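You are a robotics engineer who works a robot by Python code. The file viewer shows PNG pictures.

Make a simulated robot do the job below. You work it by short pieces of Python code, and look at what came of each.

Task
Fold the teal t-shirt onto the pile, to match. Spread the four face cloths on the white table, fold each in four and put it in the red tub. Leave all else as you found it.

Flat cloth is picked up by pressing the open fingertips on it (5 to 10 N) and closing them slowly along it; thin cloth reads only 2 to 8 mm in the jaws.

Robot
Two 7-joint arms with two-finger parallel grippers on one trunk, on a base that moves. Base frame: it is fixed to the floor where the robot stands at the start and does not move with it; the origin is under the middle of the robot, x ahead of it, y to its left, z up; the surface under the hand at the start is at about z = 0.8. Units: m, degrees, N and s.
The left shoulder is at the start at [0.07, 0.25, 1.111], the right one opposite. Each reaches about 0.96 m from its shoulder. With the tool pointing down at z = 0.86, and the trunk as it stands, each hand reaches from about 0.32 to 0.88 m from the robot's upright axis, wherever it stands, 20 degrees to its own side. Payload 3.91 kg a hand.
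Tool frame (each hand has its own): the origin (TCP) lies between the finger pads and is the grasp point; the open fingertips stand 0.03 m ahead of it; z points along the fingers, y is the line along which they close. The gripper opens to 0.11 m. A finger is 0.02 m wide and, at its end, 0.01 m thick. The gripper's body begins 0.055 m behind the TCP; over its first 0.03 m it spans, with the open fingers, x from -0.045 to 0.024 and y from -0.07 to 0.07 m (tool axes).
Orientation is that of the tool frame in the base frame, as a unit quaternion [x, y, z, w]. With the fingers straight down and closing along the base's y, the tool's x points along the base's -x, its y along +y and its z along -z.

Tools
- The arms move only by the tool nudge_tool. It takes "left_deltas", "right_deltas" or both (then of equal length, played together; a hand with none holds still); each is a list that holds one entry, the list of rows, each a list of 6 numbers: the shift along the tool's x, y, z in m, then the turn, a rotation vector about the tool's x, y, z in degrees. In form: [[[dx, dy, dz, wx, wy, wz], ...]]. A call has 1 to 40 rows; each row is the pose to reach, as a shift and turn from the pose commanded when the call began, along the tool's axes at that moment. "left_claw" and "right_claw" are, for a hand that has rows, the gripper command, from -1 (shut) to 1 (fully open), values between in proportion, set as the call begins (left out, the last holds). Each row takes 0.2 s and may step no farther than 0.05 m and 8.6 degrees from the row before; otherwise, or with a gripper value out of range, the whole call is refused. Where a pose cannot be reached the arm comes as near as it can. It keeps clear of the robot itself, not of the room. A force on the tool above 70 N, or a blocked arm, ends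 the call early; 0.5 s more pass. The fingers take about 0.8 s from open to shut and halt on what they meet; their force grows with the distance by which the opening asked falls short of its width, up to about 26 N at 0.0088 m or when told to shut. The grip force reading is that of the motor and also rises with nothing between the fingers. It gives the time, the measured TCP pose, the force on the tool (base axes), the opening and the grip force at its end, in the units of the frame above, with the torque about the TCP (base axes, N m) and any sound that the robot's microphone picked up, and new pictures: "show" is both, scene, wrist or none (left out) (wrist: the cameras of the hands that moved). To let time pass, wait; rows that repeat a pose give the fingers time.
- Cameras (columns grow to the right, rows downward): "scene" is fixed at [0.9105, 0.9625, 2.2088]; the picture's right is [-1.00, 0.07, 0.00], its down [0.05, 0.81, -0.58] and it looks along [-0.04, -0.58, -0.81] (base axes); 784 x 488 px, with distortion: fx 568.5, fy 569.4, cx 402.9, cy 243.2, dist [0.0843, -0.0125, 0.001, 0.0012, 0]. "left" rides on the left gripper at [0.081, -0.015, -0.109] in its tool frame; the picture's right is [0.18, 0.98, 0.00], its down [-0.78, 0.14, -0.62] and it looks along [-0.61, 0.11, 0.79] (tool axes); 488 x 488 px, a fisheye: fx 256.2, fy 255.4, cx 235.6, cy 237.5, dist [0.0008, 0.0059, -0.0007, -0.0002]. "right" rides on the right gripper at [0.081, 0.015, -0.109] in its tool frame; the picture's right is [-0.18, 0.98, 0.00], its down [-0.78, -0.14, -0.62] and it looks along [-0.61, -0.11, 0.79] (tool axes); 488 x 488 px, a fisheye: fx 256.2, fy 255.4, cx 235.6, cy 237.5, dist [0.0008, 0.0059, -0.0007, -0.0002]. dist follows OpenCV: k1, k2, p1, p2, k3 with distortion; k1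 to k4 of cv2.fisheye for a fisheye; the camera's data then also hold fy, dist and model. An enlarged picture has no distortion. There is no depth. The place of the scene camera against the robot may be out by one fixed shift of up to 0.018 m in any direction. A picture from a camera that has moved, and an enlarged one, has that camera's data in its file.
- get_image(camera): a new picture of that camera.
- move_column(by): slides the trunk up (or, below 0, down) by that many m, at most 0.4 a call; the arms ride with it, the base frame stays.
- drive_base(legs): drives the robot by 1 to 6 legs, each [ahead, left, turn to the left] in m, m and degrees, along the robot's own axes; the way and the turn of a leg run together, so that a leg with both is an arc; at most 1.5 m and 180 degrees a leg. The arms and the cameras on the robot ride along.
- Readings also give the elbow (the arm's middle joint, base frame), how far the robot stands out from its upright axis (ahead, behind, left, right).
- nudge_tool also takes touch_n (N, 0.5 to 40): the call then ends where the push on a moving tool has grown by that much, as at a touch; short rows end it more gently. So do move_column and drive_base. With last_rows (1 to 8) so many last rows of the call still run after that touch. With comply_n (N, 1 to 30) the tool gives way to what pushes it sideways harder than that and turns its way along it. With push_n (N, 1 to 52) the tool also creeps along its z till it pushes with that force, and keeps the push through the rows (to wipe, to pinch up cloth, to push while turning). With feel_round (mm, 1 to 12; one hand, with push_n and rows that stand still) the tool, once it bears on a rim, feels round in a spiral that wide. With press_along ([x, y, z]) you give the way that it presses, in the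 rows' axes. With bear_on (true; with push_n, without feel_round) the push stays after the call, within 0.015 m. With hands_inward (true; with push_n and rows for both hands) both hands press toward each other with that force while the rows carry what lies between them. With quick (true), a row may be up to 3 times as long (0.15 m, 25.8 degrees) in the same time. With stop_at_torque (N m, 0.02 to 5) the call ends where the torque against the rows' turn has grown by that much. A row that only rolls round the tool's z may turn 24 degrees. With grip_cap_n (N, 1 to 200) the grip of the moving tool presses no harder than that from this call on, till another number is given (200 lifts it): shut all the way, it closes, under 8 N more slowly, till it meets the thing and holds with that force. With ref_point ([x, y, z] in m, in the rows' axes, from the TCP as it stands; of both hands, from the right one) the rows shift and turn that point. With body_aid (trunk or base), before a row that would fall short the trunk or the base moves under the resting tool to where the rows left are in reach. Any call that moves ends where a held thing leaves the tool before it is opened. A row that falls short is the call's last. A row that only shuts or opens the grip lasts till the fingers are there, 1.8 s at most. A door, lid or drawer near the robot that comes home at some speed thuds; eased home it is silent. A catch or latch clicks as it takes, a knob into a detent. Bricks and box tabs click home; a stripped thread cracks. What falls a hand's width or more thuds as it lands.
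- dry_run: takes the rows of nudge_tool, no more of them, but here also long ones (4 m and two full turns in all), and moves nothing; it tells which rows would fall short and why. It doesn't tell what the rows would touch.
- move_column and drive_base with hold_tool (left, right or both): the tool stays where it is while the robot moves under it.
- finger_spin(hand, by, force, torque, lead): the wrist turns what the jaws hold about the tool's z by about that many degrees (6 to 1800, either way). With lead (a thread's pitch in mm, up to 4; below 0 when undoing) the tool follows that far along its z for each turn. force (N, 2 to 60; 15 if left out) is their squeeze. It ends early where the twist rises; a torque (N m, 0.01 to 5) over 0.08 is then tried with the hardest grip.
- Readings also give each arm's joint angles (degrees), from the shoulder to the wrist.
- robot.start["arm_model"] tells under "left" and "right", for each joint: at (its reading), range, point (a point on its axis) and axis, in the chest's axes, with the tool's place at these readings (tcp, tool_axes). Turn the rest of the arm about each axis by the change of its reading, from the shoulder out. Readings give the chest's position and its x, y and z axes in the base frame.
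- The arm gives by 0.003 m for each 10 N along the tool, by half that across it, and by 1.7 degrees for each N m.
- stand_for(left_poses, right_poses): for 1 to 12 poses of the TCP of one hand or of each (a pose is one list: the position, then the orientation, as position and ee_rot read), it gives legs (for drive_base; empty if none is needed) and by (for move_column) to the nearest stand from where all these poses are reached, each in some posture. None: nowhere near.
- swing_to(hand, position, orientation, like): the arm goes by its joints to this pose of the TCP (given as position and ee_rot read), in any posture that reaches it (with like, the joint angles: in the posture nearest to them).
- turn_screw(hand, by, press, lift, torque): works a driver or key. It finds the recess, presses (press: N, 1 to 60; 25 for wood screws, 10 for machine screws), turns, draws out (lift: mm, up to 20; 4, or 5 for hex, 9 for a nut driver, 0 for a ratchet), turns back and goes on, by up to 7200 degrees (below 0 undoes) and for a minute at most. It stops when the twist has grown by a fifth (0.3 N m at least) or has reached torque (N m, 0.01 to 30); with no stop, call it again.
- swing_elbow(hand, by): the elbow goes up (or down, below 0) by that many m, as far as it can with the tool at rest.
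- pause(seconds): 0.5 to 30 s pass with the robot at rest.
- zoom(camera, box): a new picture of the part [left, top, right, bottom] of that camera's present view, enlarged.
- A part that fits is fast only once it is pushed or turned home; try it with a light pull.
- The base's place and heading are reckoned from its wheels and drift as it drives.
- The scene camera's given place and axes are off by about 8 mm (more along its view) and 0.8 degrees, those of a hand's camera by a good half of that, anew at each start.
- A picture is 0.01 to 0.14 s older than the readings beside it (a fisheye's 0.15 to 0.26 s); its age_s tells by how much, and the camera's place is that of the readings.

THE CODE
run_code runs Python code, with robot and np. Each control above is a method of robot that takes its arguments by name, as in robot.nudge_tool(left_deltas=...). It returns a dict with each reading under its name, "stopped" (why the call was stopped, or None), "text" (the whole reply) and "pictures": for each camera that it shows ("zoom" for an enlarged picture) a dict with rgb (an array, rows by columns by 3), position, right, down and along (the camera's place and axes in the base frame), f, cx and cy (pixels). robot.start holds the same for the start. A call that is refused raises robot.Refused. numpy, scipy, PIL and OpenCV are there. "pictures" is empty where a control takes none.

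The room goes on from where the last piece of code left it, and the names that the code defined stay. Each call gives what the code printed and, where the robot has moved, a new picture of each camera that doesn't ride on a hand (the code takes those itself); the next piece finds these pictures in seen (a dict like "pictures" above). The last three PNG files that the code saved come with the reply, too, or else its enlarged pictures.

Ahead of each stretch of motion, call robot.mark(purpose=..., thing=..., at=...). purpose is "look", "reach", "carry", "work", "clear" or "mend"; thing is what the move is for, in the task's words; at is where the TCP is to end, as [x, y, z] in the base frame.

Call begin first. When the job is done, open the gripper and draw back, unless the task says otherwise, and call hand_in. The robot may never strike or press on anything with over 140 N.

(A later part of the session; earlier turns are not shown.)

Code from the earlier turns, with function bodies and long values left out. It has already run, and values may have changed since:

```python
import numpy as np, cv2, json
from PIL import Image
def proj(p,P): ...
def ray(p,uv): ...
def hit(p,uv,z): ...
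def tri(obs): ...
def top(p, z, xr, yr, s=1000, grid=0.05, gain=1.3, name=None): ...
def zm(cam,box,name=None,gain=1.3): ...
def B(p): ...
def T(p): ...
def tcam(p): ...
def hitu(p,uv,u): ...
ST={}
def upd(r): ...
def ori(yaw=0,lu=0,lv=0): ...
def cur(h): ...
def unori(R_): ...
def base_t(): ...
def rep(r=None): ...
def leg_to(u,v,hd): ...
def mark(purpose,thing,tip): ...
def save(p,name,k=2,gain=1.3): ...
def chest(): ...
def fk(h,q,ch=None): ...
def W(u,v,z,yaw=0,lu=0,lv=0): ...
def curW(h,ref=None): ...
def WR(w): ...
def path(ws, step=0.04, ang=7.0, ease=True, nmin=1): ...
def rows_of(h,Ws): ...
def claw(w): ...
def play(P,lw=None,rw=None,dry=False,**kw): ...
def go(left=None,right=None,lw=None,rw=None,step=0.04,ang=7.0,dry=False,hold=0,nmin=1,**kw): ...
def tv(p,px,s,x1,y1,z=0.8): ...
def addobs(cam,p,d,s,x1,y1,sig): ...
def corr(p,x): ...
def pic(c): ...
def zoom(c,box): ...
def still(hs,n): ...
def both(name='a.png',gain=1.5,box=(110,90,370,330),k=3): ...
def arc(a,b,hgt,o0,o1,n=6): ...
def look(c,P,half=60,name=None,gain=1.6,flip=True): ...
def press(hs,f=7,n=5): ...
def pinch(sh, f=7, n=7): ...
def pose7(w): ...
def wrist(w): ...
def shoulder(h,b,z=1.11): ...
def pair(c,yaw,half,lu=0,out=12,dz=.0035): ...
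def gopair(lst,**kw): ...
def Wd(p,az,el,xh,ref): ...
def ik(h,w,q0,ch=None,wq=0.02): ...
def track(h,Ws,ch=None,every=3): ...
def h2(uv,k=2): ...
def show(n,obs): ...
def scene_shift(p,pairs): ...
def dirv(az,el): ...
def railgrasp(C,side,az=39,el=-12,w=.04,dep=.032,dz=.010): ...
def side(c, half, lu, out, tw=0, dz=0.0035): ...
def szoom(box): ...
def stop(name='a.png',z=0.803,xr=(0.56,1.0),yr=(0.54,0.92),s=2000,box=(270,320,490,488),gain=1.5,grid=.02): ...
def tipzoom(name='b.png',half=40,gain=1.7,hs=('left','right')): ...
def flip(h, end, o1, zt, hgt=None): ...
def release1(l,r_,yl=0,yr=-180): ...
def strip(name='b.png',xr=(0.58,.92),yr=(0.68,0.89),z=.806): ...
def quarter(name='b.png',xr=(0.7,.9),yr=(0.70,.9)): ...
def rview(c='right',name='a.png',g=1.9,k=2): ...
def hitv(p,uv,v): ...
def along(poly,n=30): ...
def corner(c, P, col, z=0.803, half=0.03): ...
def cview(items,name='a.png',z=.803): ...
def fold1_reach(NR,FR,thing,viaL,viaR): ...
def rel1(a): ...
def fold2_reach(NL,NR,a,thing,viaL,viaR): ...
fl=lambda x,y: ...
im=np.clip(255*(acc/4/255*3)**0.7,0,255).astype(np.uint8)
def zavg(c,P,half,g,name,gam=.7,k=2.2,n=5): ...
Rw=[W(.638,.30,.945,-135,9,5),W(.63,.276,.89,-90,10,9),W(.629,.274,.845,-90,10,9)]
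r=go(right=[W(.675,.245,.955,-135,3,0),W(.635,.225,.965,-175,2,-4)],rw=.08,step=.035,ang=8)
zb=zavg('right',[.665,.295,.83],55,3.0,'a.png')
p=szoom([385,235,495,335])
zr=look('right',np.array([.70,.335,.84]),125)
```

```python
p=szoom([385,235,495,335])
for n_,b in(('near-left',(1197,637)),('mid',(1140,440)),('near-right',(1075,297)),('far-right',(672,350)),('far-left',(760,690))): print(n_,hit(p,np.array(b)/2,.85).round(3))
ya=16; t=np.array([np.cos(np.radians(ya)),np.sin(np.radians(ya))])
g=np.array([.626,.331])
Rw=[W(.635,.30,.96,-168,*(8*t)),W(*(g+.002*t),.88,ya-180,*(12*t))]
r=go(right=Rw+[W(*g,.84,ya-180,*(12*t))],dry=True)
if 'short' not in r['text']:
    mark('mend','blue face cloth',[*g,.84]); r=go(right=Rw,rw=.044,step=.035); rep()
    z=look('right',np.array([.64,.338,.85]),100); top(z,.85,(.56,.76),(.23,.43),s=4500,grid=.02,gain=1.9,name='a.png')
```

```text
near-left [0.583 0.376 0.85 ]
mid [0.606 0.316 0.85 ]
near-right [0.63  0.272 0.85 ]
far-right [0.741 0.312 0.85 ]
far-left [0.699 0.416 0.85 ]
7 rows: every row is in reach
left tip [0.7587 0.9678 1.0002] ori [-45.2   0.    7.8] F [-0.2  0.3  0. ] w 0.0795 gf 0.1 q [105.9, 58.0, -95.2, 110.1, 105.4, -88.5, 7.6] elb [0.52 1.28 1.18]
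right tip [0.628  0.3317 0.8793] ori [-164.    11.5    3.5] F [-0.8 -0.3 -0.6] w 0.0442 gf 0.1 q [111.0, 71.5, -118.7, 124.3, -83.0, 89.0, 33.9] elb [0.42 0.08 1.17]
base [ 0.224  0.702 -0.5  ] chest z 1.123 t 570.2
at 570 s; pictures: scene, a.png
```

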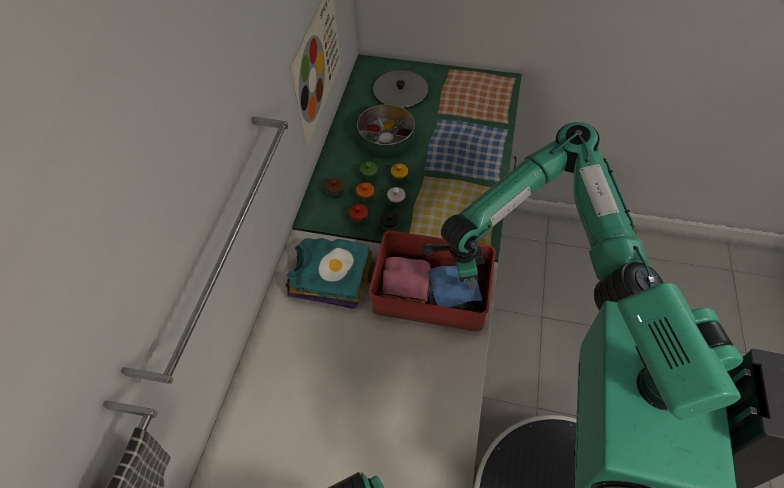

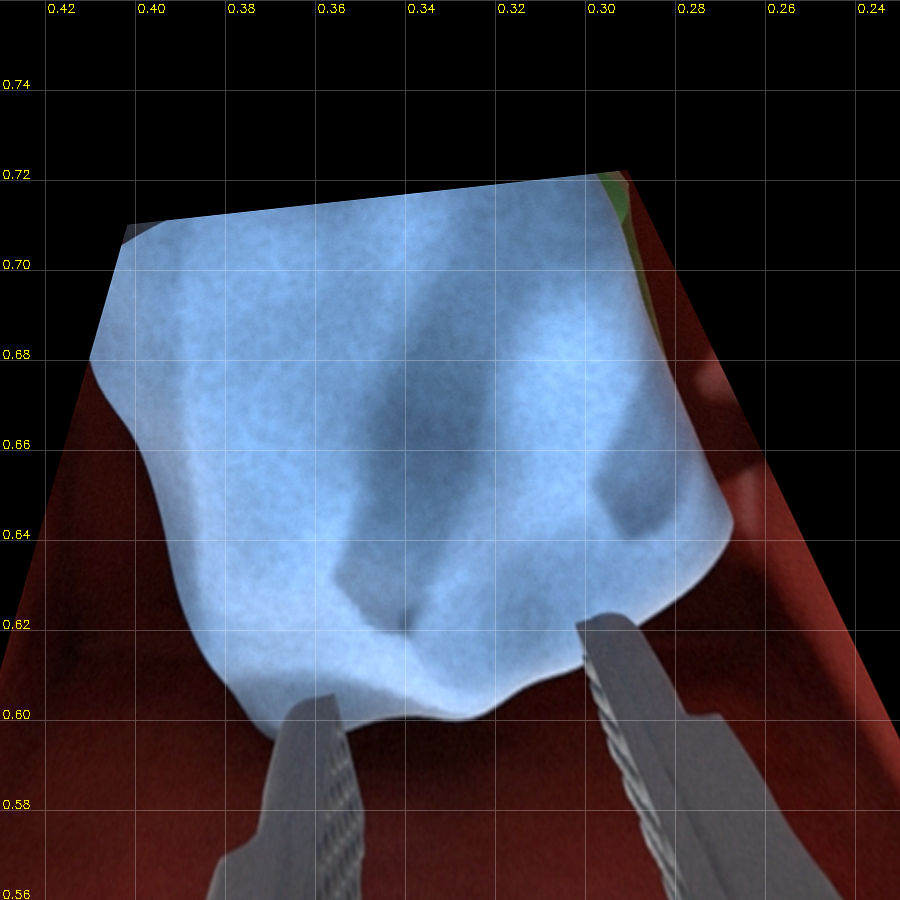

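```python
rep()
z=szoom([385,235,495,335])
```

```text
left tip [0.7587 0.9678 1.0002] ori [-45.2   0.    7.8] F [-0.2  0.3  0. ] w 0.0795 gf 0.1 q [105.9, 58.0, -95.2, 110.1, 105.4, -88.5, 7.6] elb [0.52 1.28 1.18]
right tip [0.628  0.3317 0.8793] ori [-164.    11.5    3.5] F [-0.8 -0.3 -0.6] w 0.0442 gf 0.1 q [111.0, 71.5, -118.7, 124.3, -83.0, 89.0, 33.9] elb [0.42 0.08 1.17]
base [ 0.224  0.702 -0.5  ] chest z 1.123 t 570.2
at 570 s; pictures: 966_zoom.png
```

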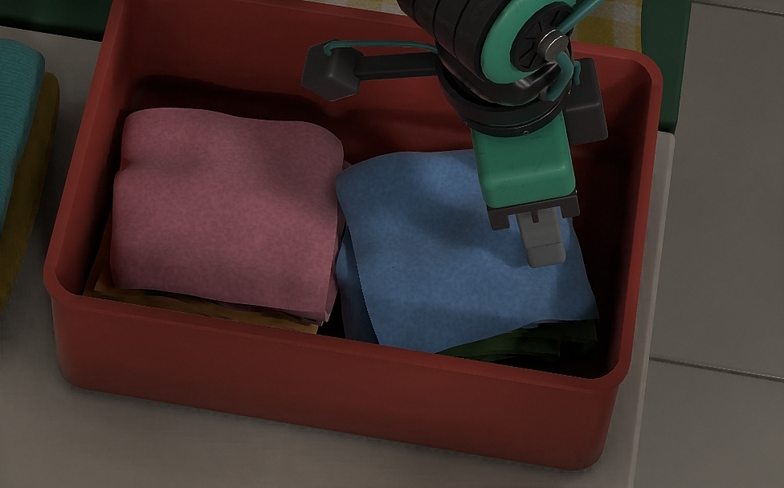

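```python
p=rview('right','a.png',2.2)
print(g,ya,t)
z=zavg('right',(0.72,0.33,0.845),90,2.5,'b.png')
```

```text
[0.626 0.331] 16 [0.9612617  0.27563736]
Traceback (most recent call last):
  File "code161", line 3, in <module>
    z=zavg('right',(0.72,0.33,0.845),90,2.5,'b.png')
  File "code155", line 4, in zavg
    z=zoom(c,[int(q[0]-half),int(q[1]-half),int(q[0]+half),int(q[1]+half)]); acc=acc+z['rgb'].astype(float)
  File "code9", line 39, in zoom
    def zoom(c,box): return corr(tcam(robot.zoom(camera=c,box=[int(b) for b in box])['pictures']['zoom']),CAL[c])
                                      ~~~~~~~~~~^^^^^^^^^^^^^^^^^^^^^^^^^^^^^^^^^^^^
Refused: -40 is not a number from 0 to 488
at 570 s; pictures: a.png
```

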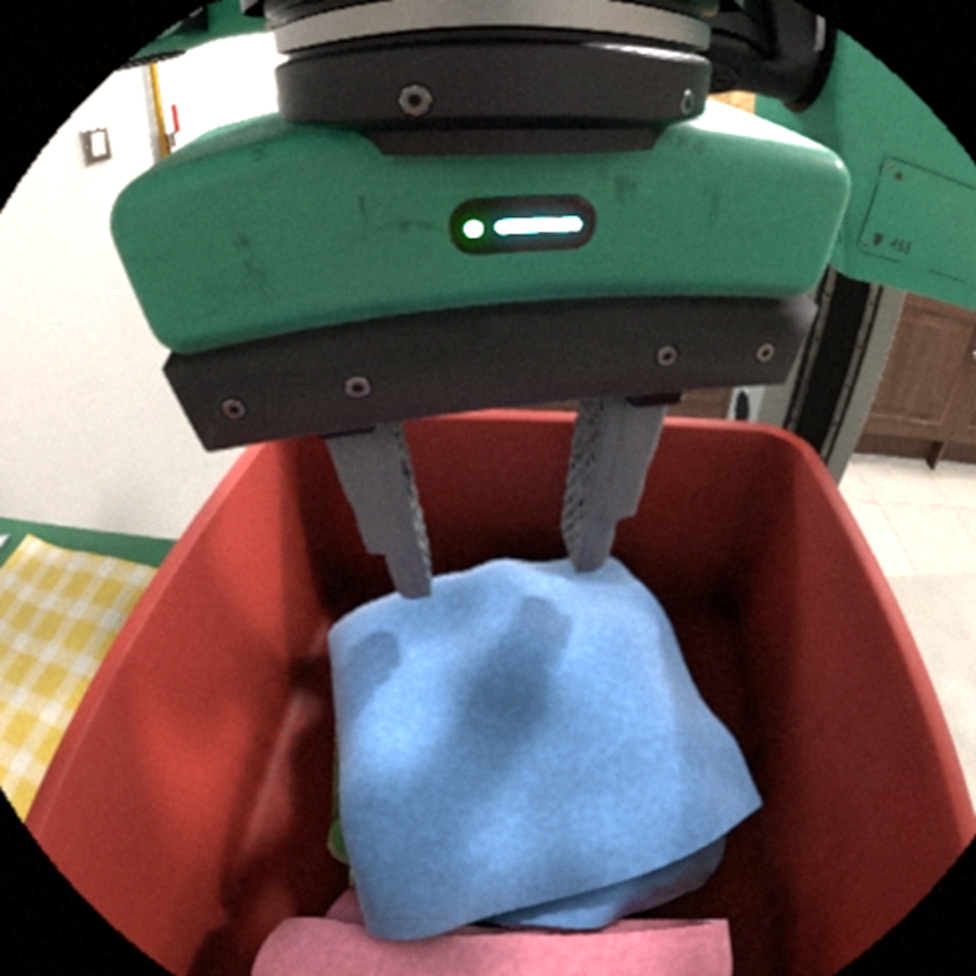

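```python
mark('mend','blue face cloth',(0.626,0.331,0.835))
c=curW('right',-164)
r=go(right=[W(g[0],g[1],0.848,-164,c[4],c[5])],step=0.012,nmin=2)
hs=['right']
r=press(hs,5.5,4); print(curW('right',-164).round(3),T(ST['right_wrist_force']).round(1))
r=pinch({'right':[0,0]},6,6); print(curW('right',-164).round(3),ST['right_grip_width'])
c=curW('right',-164)
if ST['right_grip_width']>0.005:
    mark('mend','blue face cloth',(0.68,0.345,1.03))
    r=go(right=[W(c[0]+.01,c[1]+.003,c[2]+.04,-164,18,3.5),W(c[0]+.04,c[1]+.012,c[2]+.095,-164,15,3),W(c[0]+.05,c[1]+.015,1.02,-164,8,0)],step=0.02)
rep()
z=szoom([365,215,515,335])
p=rview('right','a.png',2.2)
```

```text
[   0.625    0.331    0.842 -163.973   11.317    3.424] [-0.6  0.2  4.5]
[   0.623    0.331    0.839 -163.74    11.541    3.51 ] 0.0115
left tip [0.7589 0.9678 1.0001] ori [-45.2   0.    7.8] F [-0.2  0.   0.2] w 0.0795 gf 0.1 q [105.9, 58.0, -95.2, 110.0, 105.4, -88.5, 7.6] elb [0.52 1.28 1.18]
right tip [0.6733 0.3448 1.0175] ori [-1.641e+02  8.200e+00  1.000e-01] F [-0.3 -0.3 -1.1] w 0.0109 gf 24.2 q [122.6, 67.2, -110.7, 116.3, -68.9, 98.9, 31.5] elb [0.43 0.09 1.21]
base [ 0.224  0.702 -0.5  ] chest z 1.1231 t 581.7
at 582 s; pictures: scene, a.png
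```

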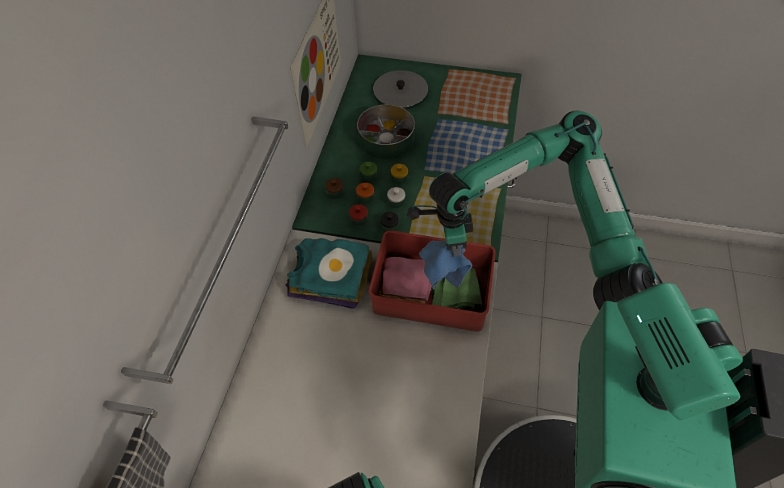

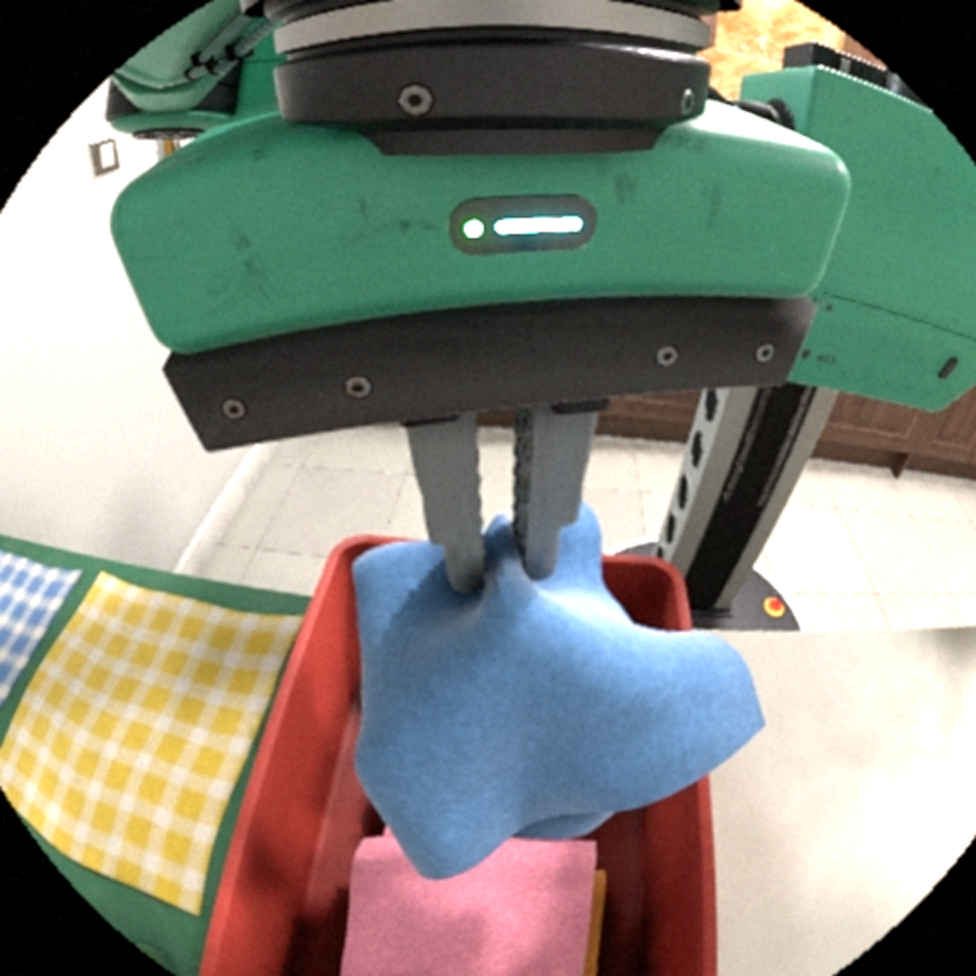

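```python
z=szoom([400,228,500,328]); save(z,'a.png',2,1.8)
z=look('left',(0.69,0.345,0.96),40,'b.png',1.6)
```

```text
at 582 s; pictures: a.png, b.png
```

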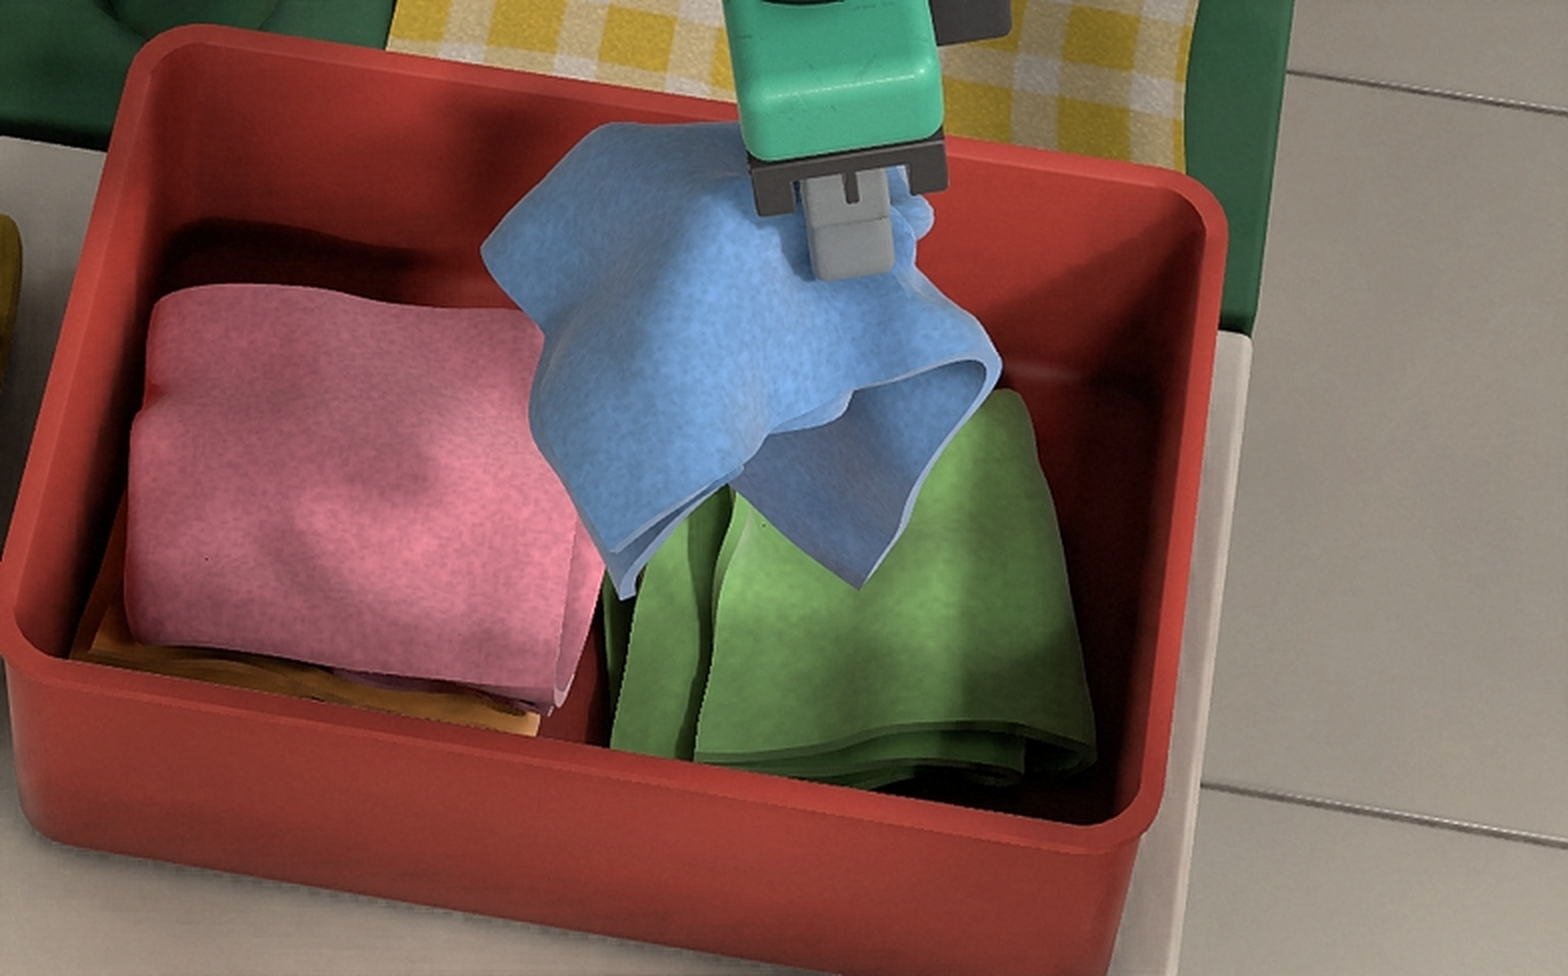

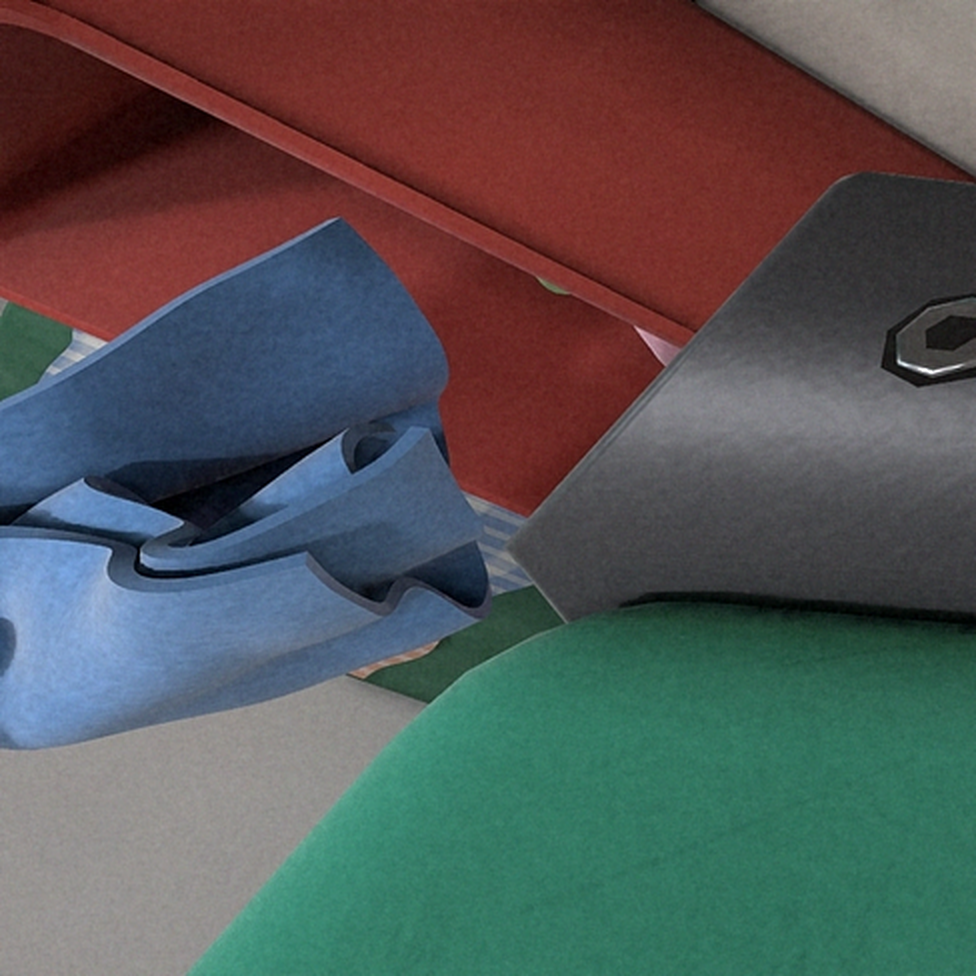

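```python
p=pic('left'); q=proj(p,np.array((0.68,0.345,0.97))); print(q)
z=zavg('left',(0.68,0.345,0.97),55,1.3,'a0.png',k=2)
im=Image.open('a0.png').rotate(180); im.save('b.png')
```

```text
[  3.29766382 292.44399345]
Traceback (most recent call last):
  File "code164", line 2, in <module>
    z=zavg('left',(0.68,0.345,0.97),55,1.3,'a0.png',k=2)
  File "code155", line 4, in zavg
    z=zoom(c,[int(q[0]-half),int(q[1]-half),int(q[0]+half),int(q[1]+half)]); acc=acc+z['rgb'].astype(float)
  File "code9", line 39, in zoom
    def zoom(c,box): return corr(tcam(robot.zoom(camera=c,box=[int(b) for b in box])['pictures']['zoom']),CAL[c])
                                      ~~~~~~~~~~^^^^^^^^^^^^^^^^^^^^^^^^^^^^^^^^^^^^
Refused: -51 is not a number from 0 to 488
at 582 s; pictures: none, as the robot has not moved
```

```python
wp=[W(0.68,0.40,1.04,-140,5,0),W(0.69,0.54,1.04,-75,0,0),W(0.70,0.68,0.975,-12,0,0),W(0.715,0.72,0.915,0,0,0),W(0.775,0.72,0.862,0,0,0),W(0.85,0.72,0.822,0,-6,0)]
r=go(right=wp,dry=True)
```

```text
29 rows: every row is in reach
at 582 s; pictures: scene
```

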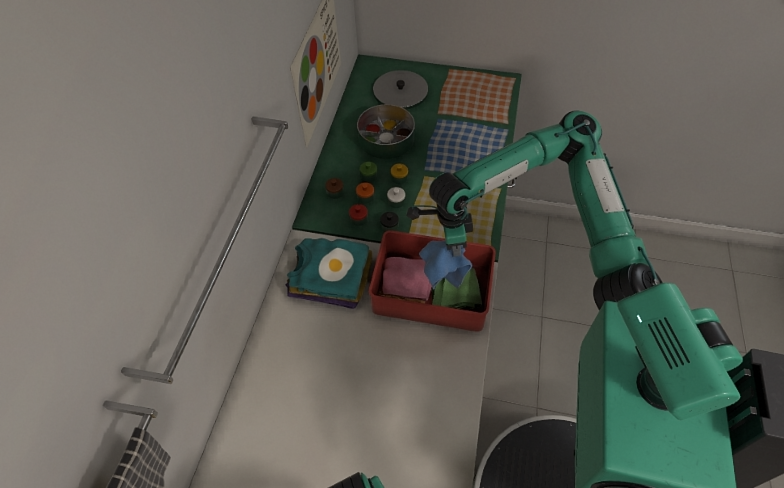

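```python
mark('mend','blue face cloth',(0.85,0.72,0.822))
r=go(right=wp[:2]+[W(0.70,0.70,0.96,0,0,0)],step=0.035,ang=7.5)
rep()
z=szoom([400,228,500,328]); save(z,'a.png',1.5,1.8)
p=pic('left'); print(proj(p,np.array((0.66,0.70,0.91))))
z=look('left',(0.66,0.70,0.91),75,'b0.png',1.5)
Image.open('b0.png').rotate(180).save('b.png')
p=rview('right','c.png',1.6)
```

```text
left tip [0.759  0.9689 0.9999] ori [-45.   -0.1   8. ] F [-0.3  0.1  0. ] w 0.0795 gf 0.1 q [106.0, 58.0, -95.2, 110.1, 105.5, -88.6, 7.7] elb [0.52 1.28 1.18]
right tip [0.7011 0.7003 0.9602] ori [-0.3 -0.3 -0.2] F [-0.5 -0.3 -0.6] w 0.0073 gf 14.2 q [103.0, 20.1, -95.0, 109.2, -79.2, 85.3, -92.0] elb [0.66 0.33 1.21]
base [ 0.224  0.702 -0.5  ] chest z 1.1223 t 588.2
[ 47.80173809 199.96708142]
at 589 s; pictures: scene, b0.png, b.png, c.png
```

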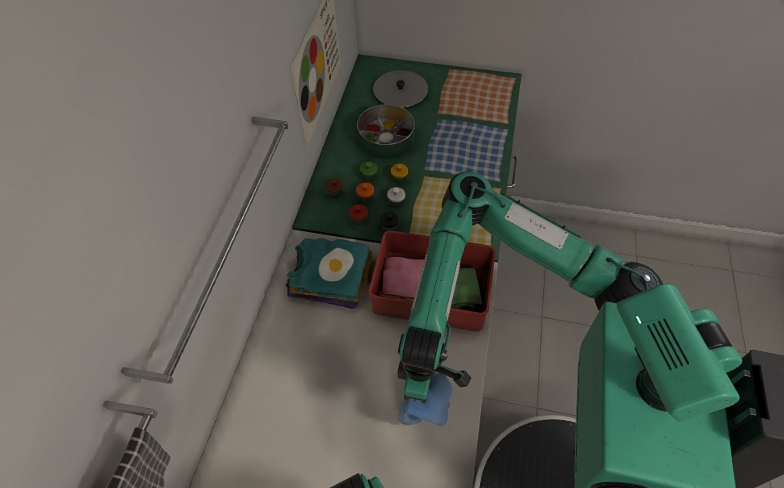

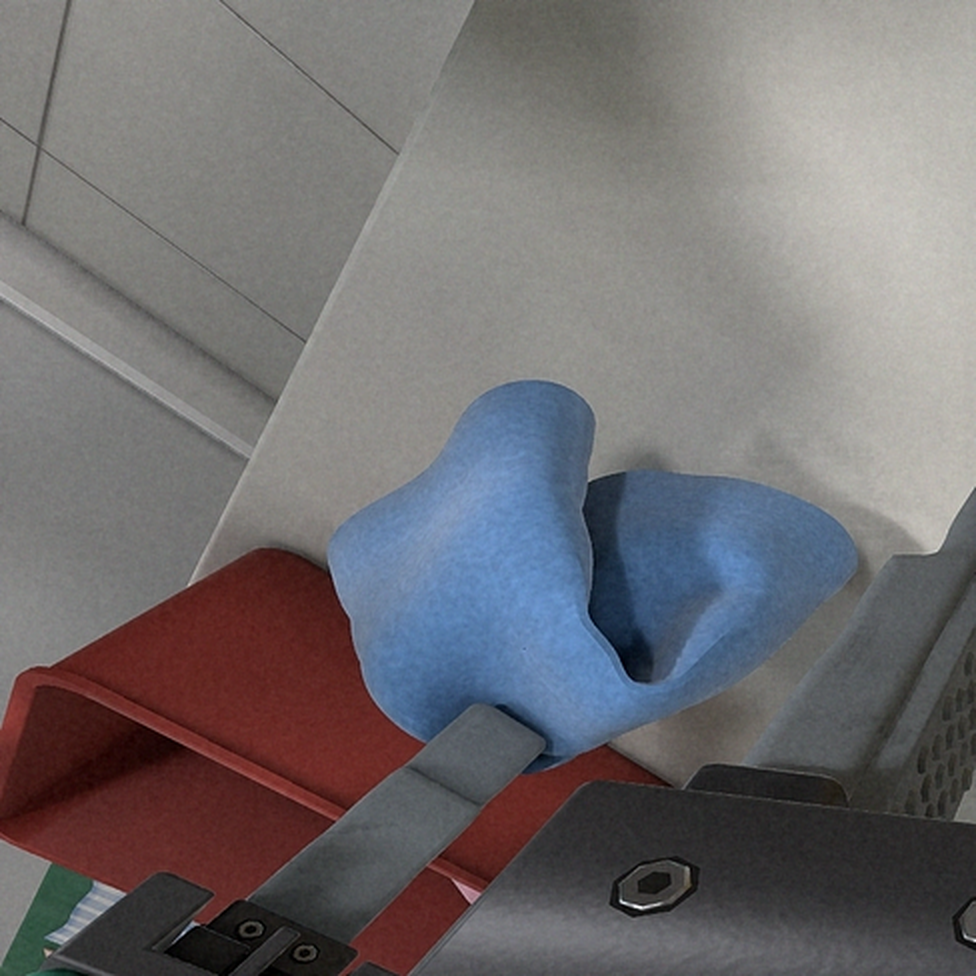

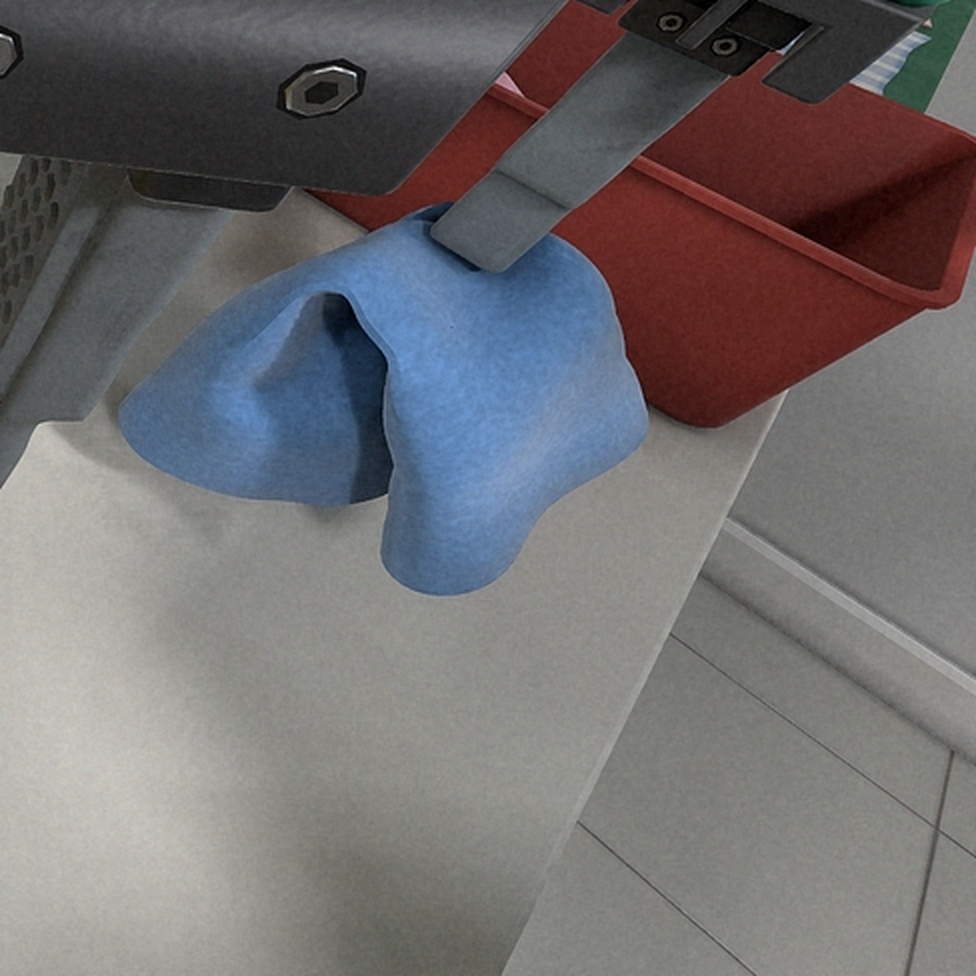

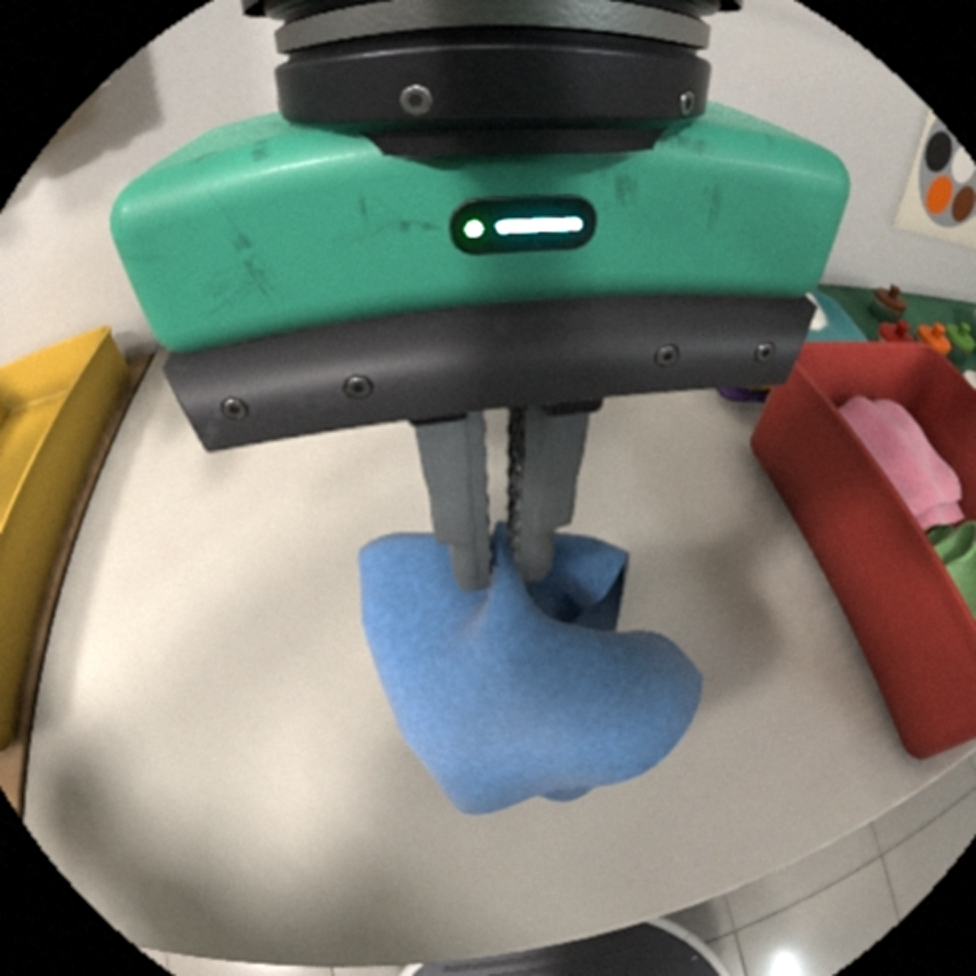

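```python
zs=szoom([390,365,465,440]); save(zs,'a.png',1.5,1.8)
zl=z
print(zl['rgb'].shape, zs['rgb'].shape)
pr=pic('right'); zr=zoom('right',[130,60,330,260]); im=np.clip(zr['rgb']*1.7,0,255).astype(np.uint8); Image.fromarray(cv2.resize(im,None,fx=2,fy=2,interpolation=cv2.INTER_CUBIC)).save('b.png'); print(zr['rgb'].shape)
print(zs['position'],zl['position'],zr['position'])
```

```text
(488, 488, 3) (488, 784, 3)
(488, 488, 3)
[0.64865431 1.16333746 2.19635371] [0.69751203 1.02768019 1.12752612] [0.61613744 0.71240356 1.09943415]
at 589 s; pictures: a.png, b.png
```

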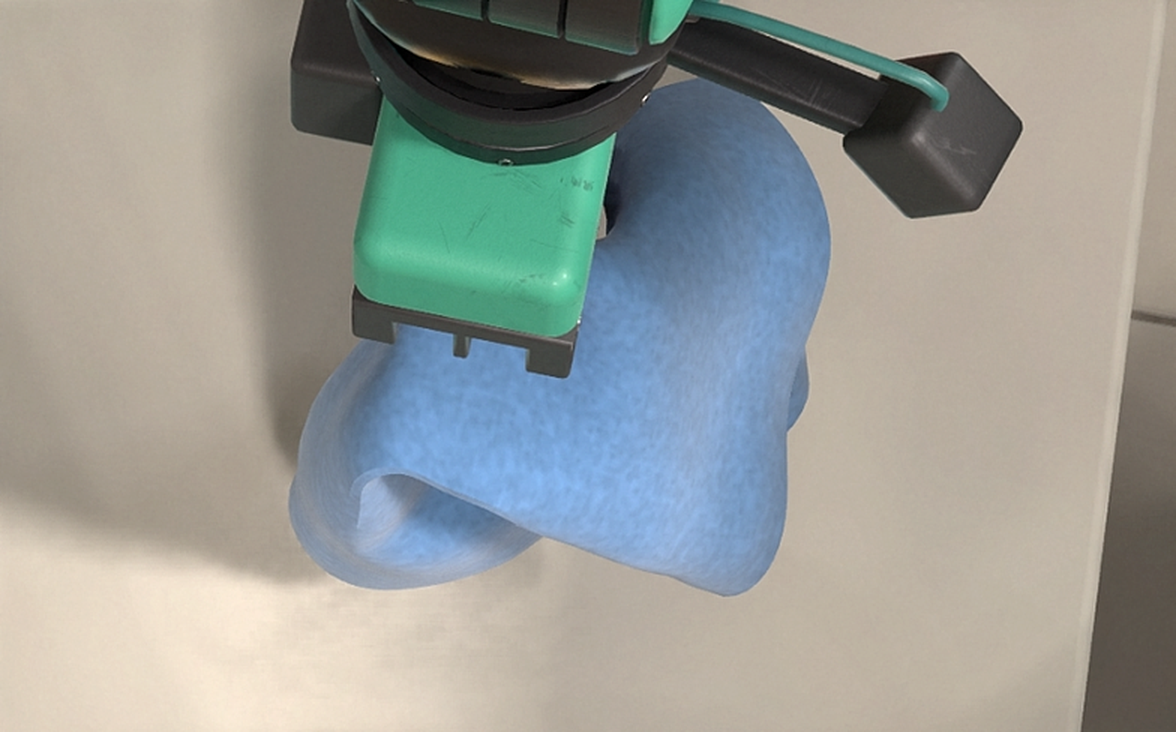

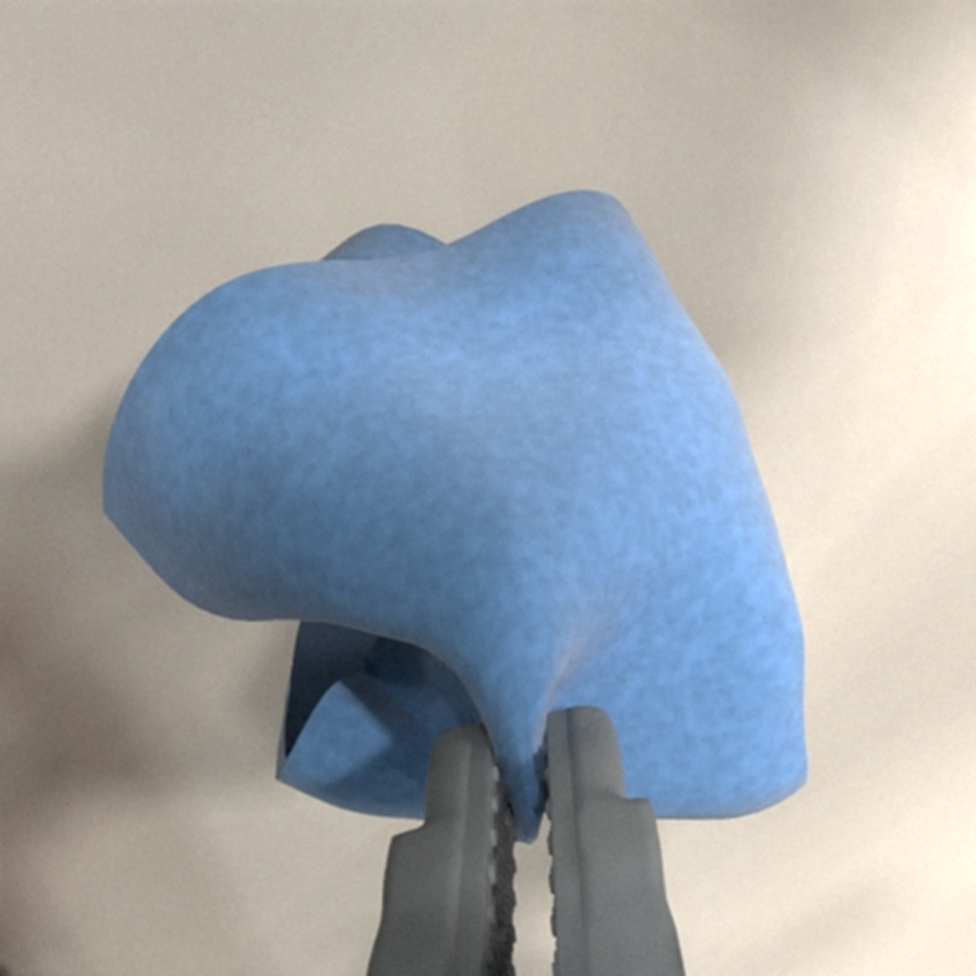

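```python
r=go(right=[W(0.72,0.705,0.925,0,0,0),W(0.78,0.715,0.872,0,0,0),W(0.86,0.72,0.826,0,-4,0)],step=0.022)
rep()
zs=szoom([345,375,445,450]); save(zs,'a.png',1.5,1.8)
p=rview('right','b.png',1.6)
z=szoom([400,228,500,328]); save(z,'c.png',1.5,1.8)
```

```text
left tip [0.759  0.9689 0.9999] ori [-45.2  -0.1   8. ] F [-0.   0.2 -0.2] w 0.0795 gf 0.0 q [106.4, 58.0, -95.0, 110.1, 105.7, -88.9, 7.7] elb [0.52 1.28 1.18]
right tip [0.8595 0.7194 0.8257] ori [-0.2 -3.9  0.3] F [-1.  -0.2  0.8] w 0.0073 gf 14.4 q [91.4, 10.9, -102.9, 79.5, -90.2, 76.6, -111.4] elb [0.68 0.39 1.12]
base [ 0.224  0.702 -0.5  ] chest z 1.119 t 591.7
at 592 s; pictures: scene, a.png, b.png, c.png
```

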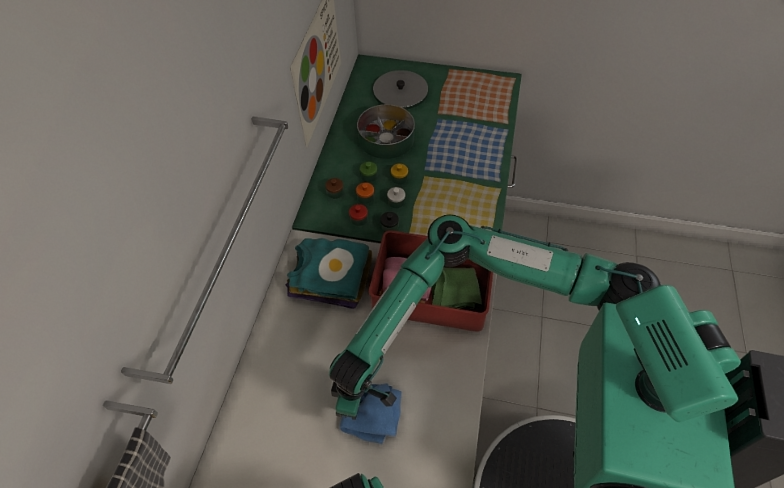

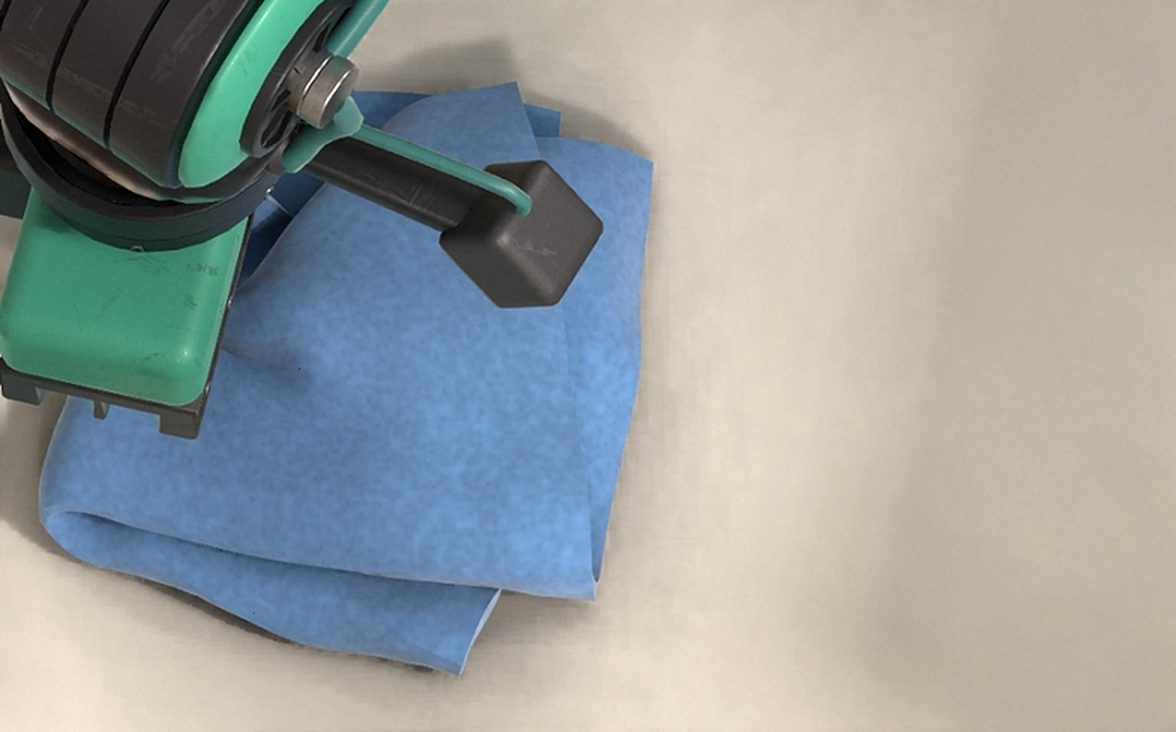

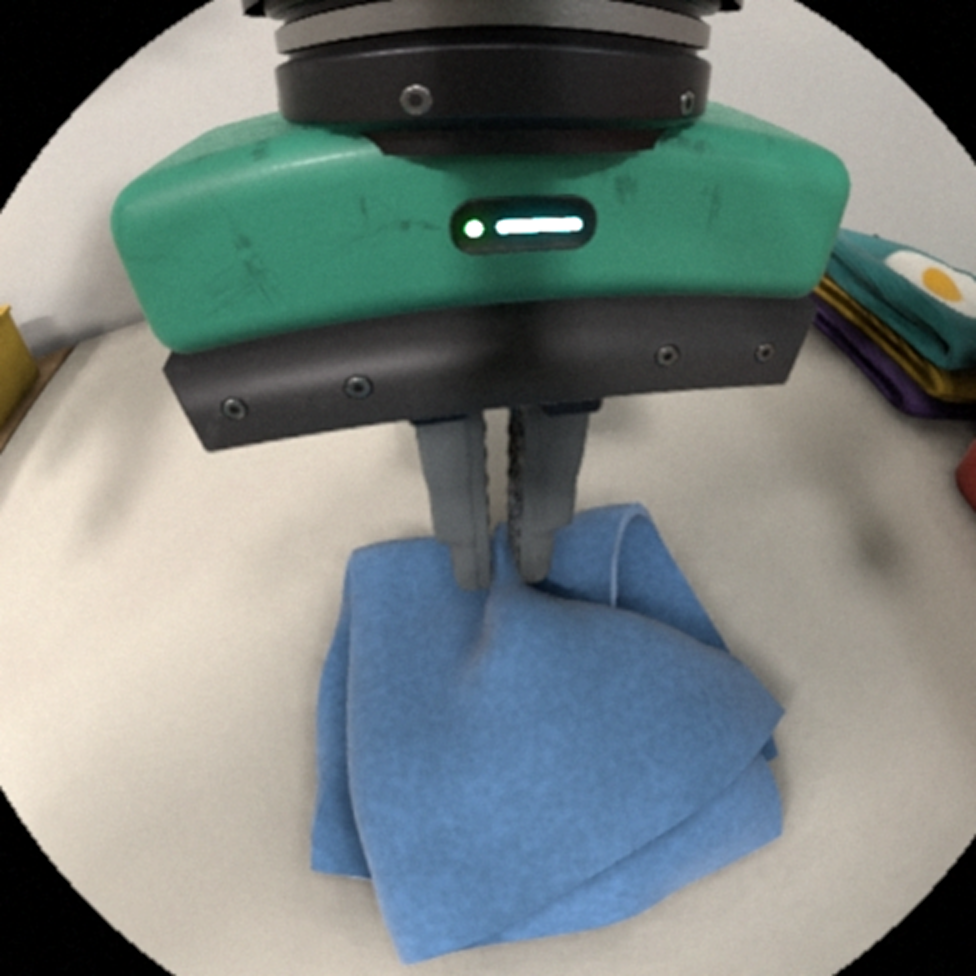

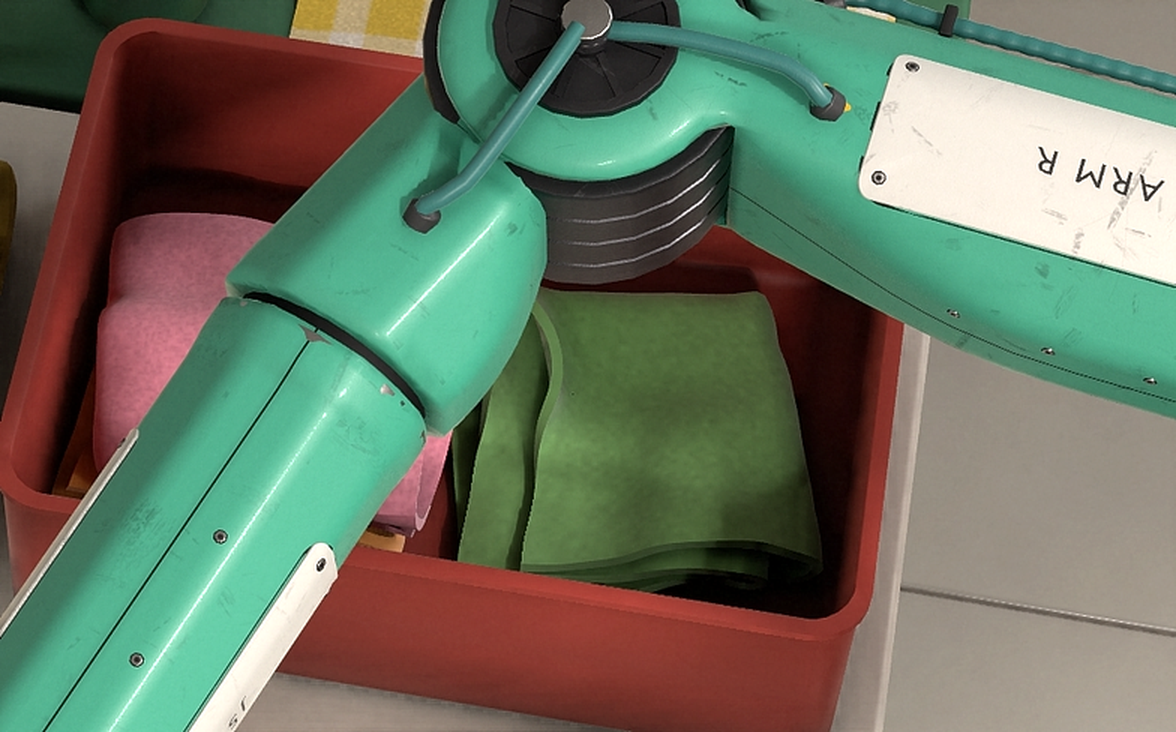

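```python
r=go(right=[W(0.865,0.72,0.815,0,-2,0)],step=0.008)
r=go(right=[W(0.866,0.715,0.813,0,-2,0)],rw=0.045,nmin=4)
mark('mend','blue face cloth',(0.87,0.68,0.92))
r=go(right=[W(0.868,0.712,0.85,0,0,0),W(0.87,0.66,0.93,0,0,0)],step=0.035)
rep()
zs=szoom([345,375,445,450]); save(zs,'a.png',1.5,1.8)
p=rview('right','b.png',1.6)
z=look('left',(0.80,0.72,0.81),75,None); im=np.clip(z['rgb']*1.5,0,255).astype(np.uint8)[::-1,::-1]; Image.fromarray(cv2.resize(im,None,fx=2,fy=2,interpolation=cv2.INTER_CUBIC)).save('c.png')
```

```text
left tip [0.759 0.969 1.   ] ori [-45.   -0.1   8. ] F [-0.3  0.2  0.1] w 0.0795 gf 0.0 q [106.3, 58.0, -95.0, 110.0, 105.8, -88.9, 7.7] elb [0.52 1.28 1.18]
right tip [0.8699 0.6606 0.9282] ori [ 0.  -0.2  0.3] F [-0.3 -0.3 -0.7] w 0.0454 gf 0.0 q [98.1, 17.8, -97.5, 80.4, -82.0, 86.5, -118.5] elb [0.67 0.35 1.17]
base [ 0.224  0.702 -0.5  ] chest z 1.119 t 595.5
at 596 s; pictures: scene, a.png, b.png, c.png
```

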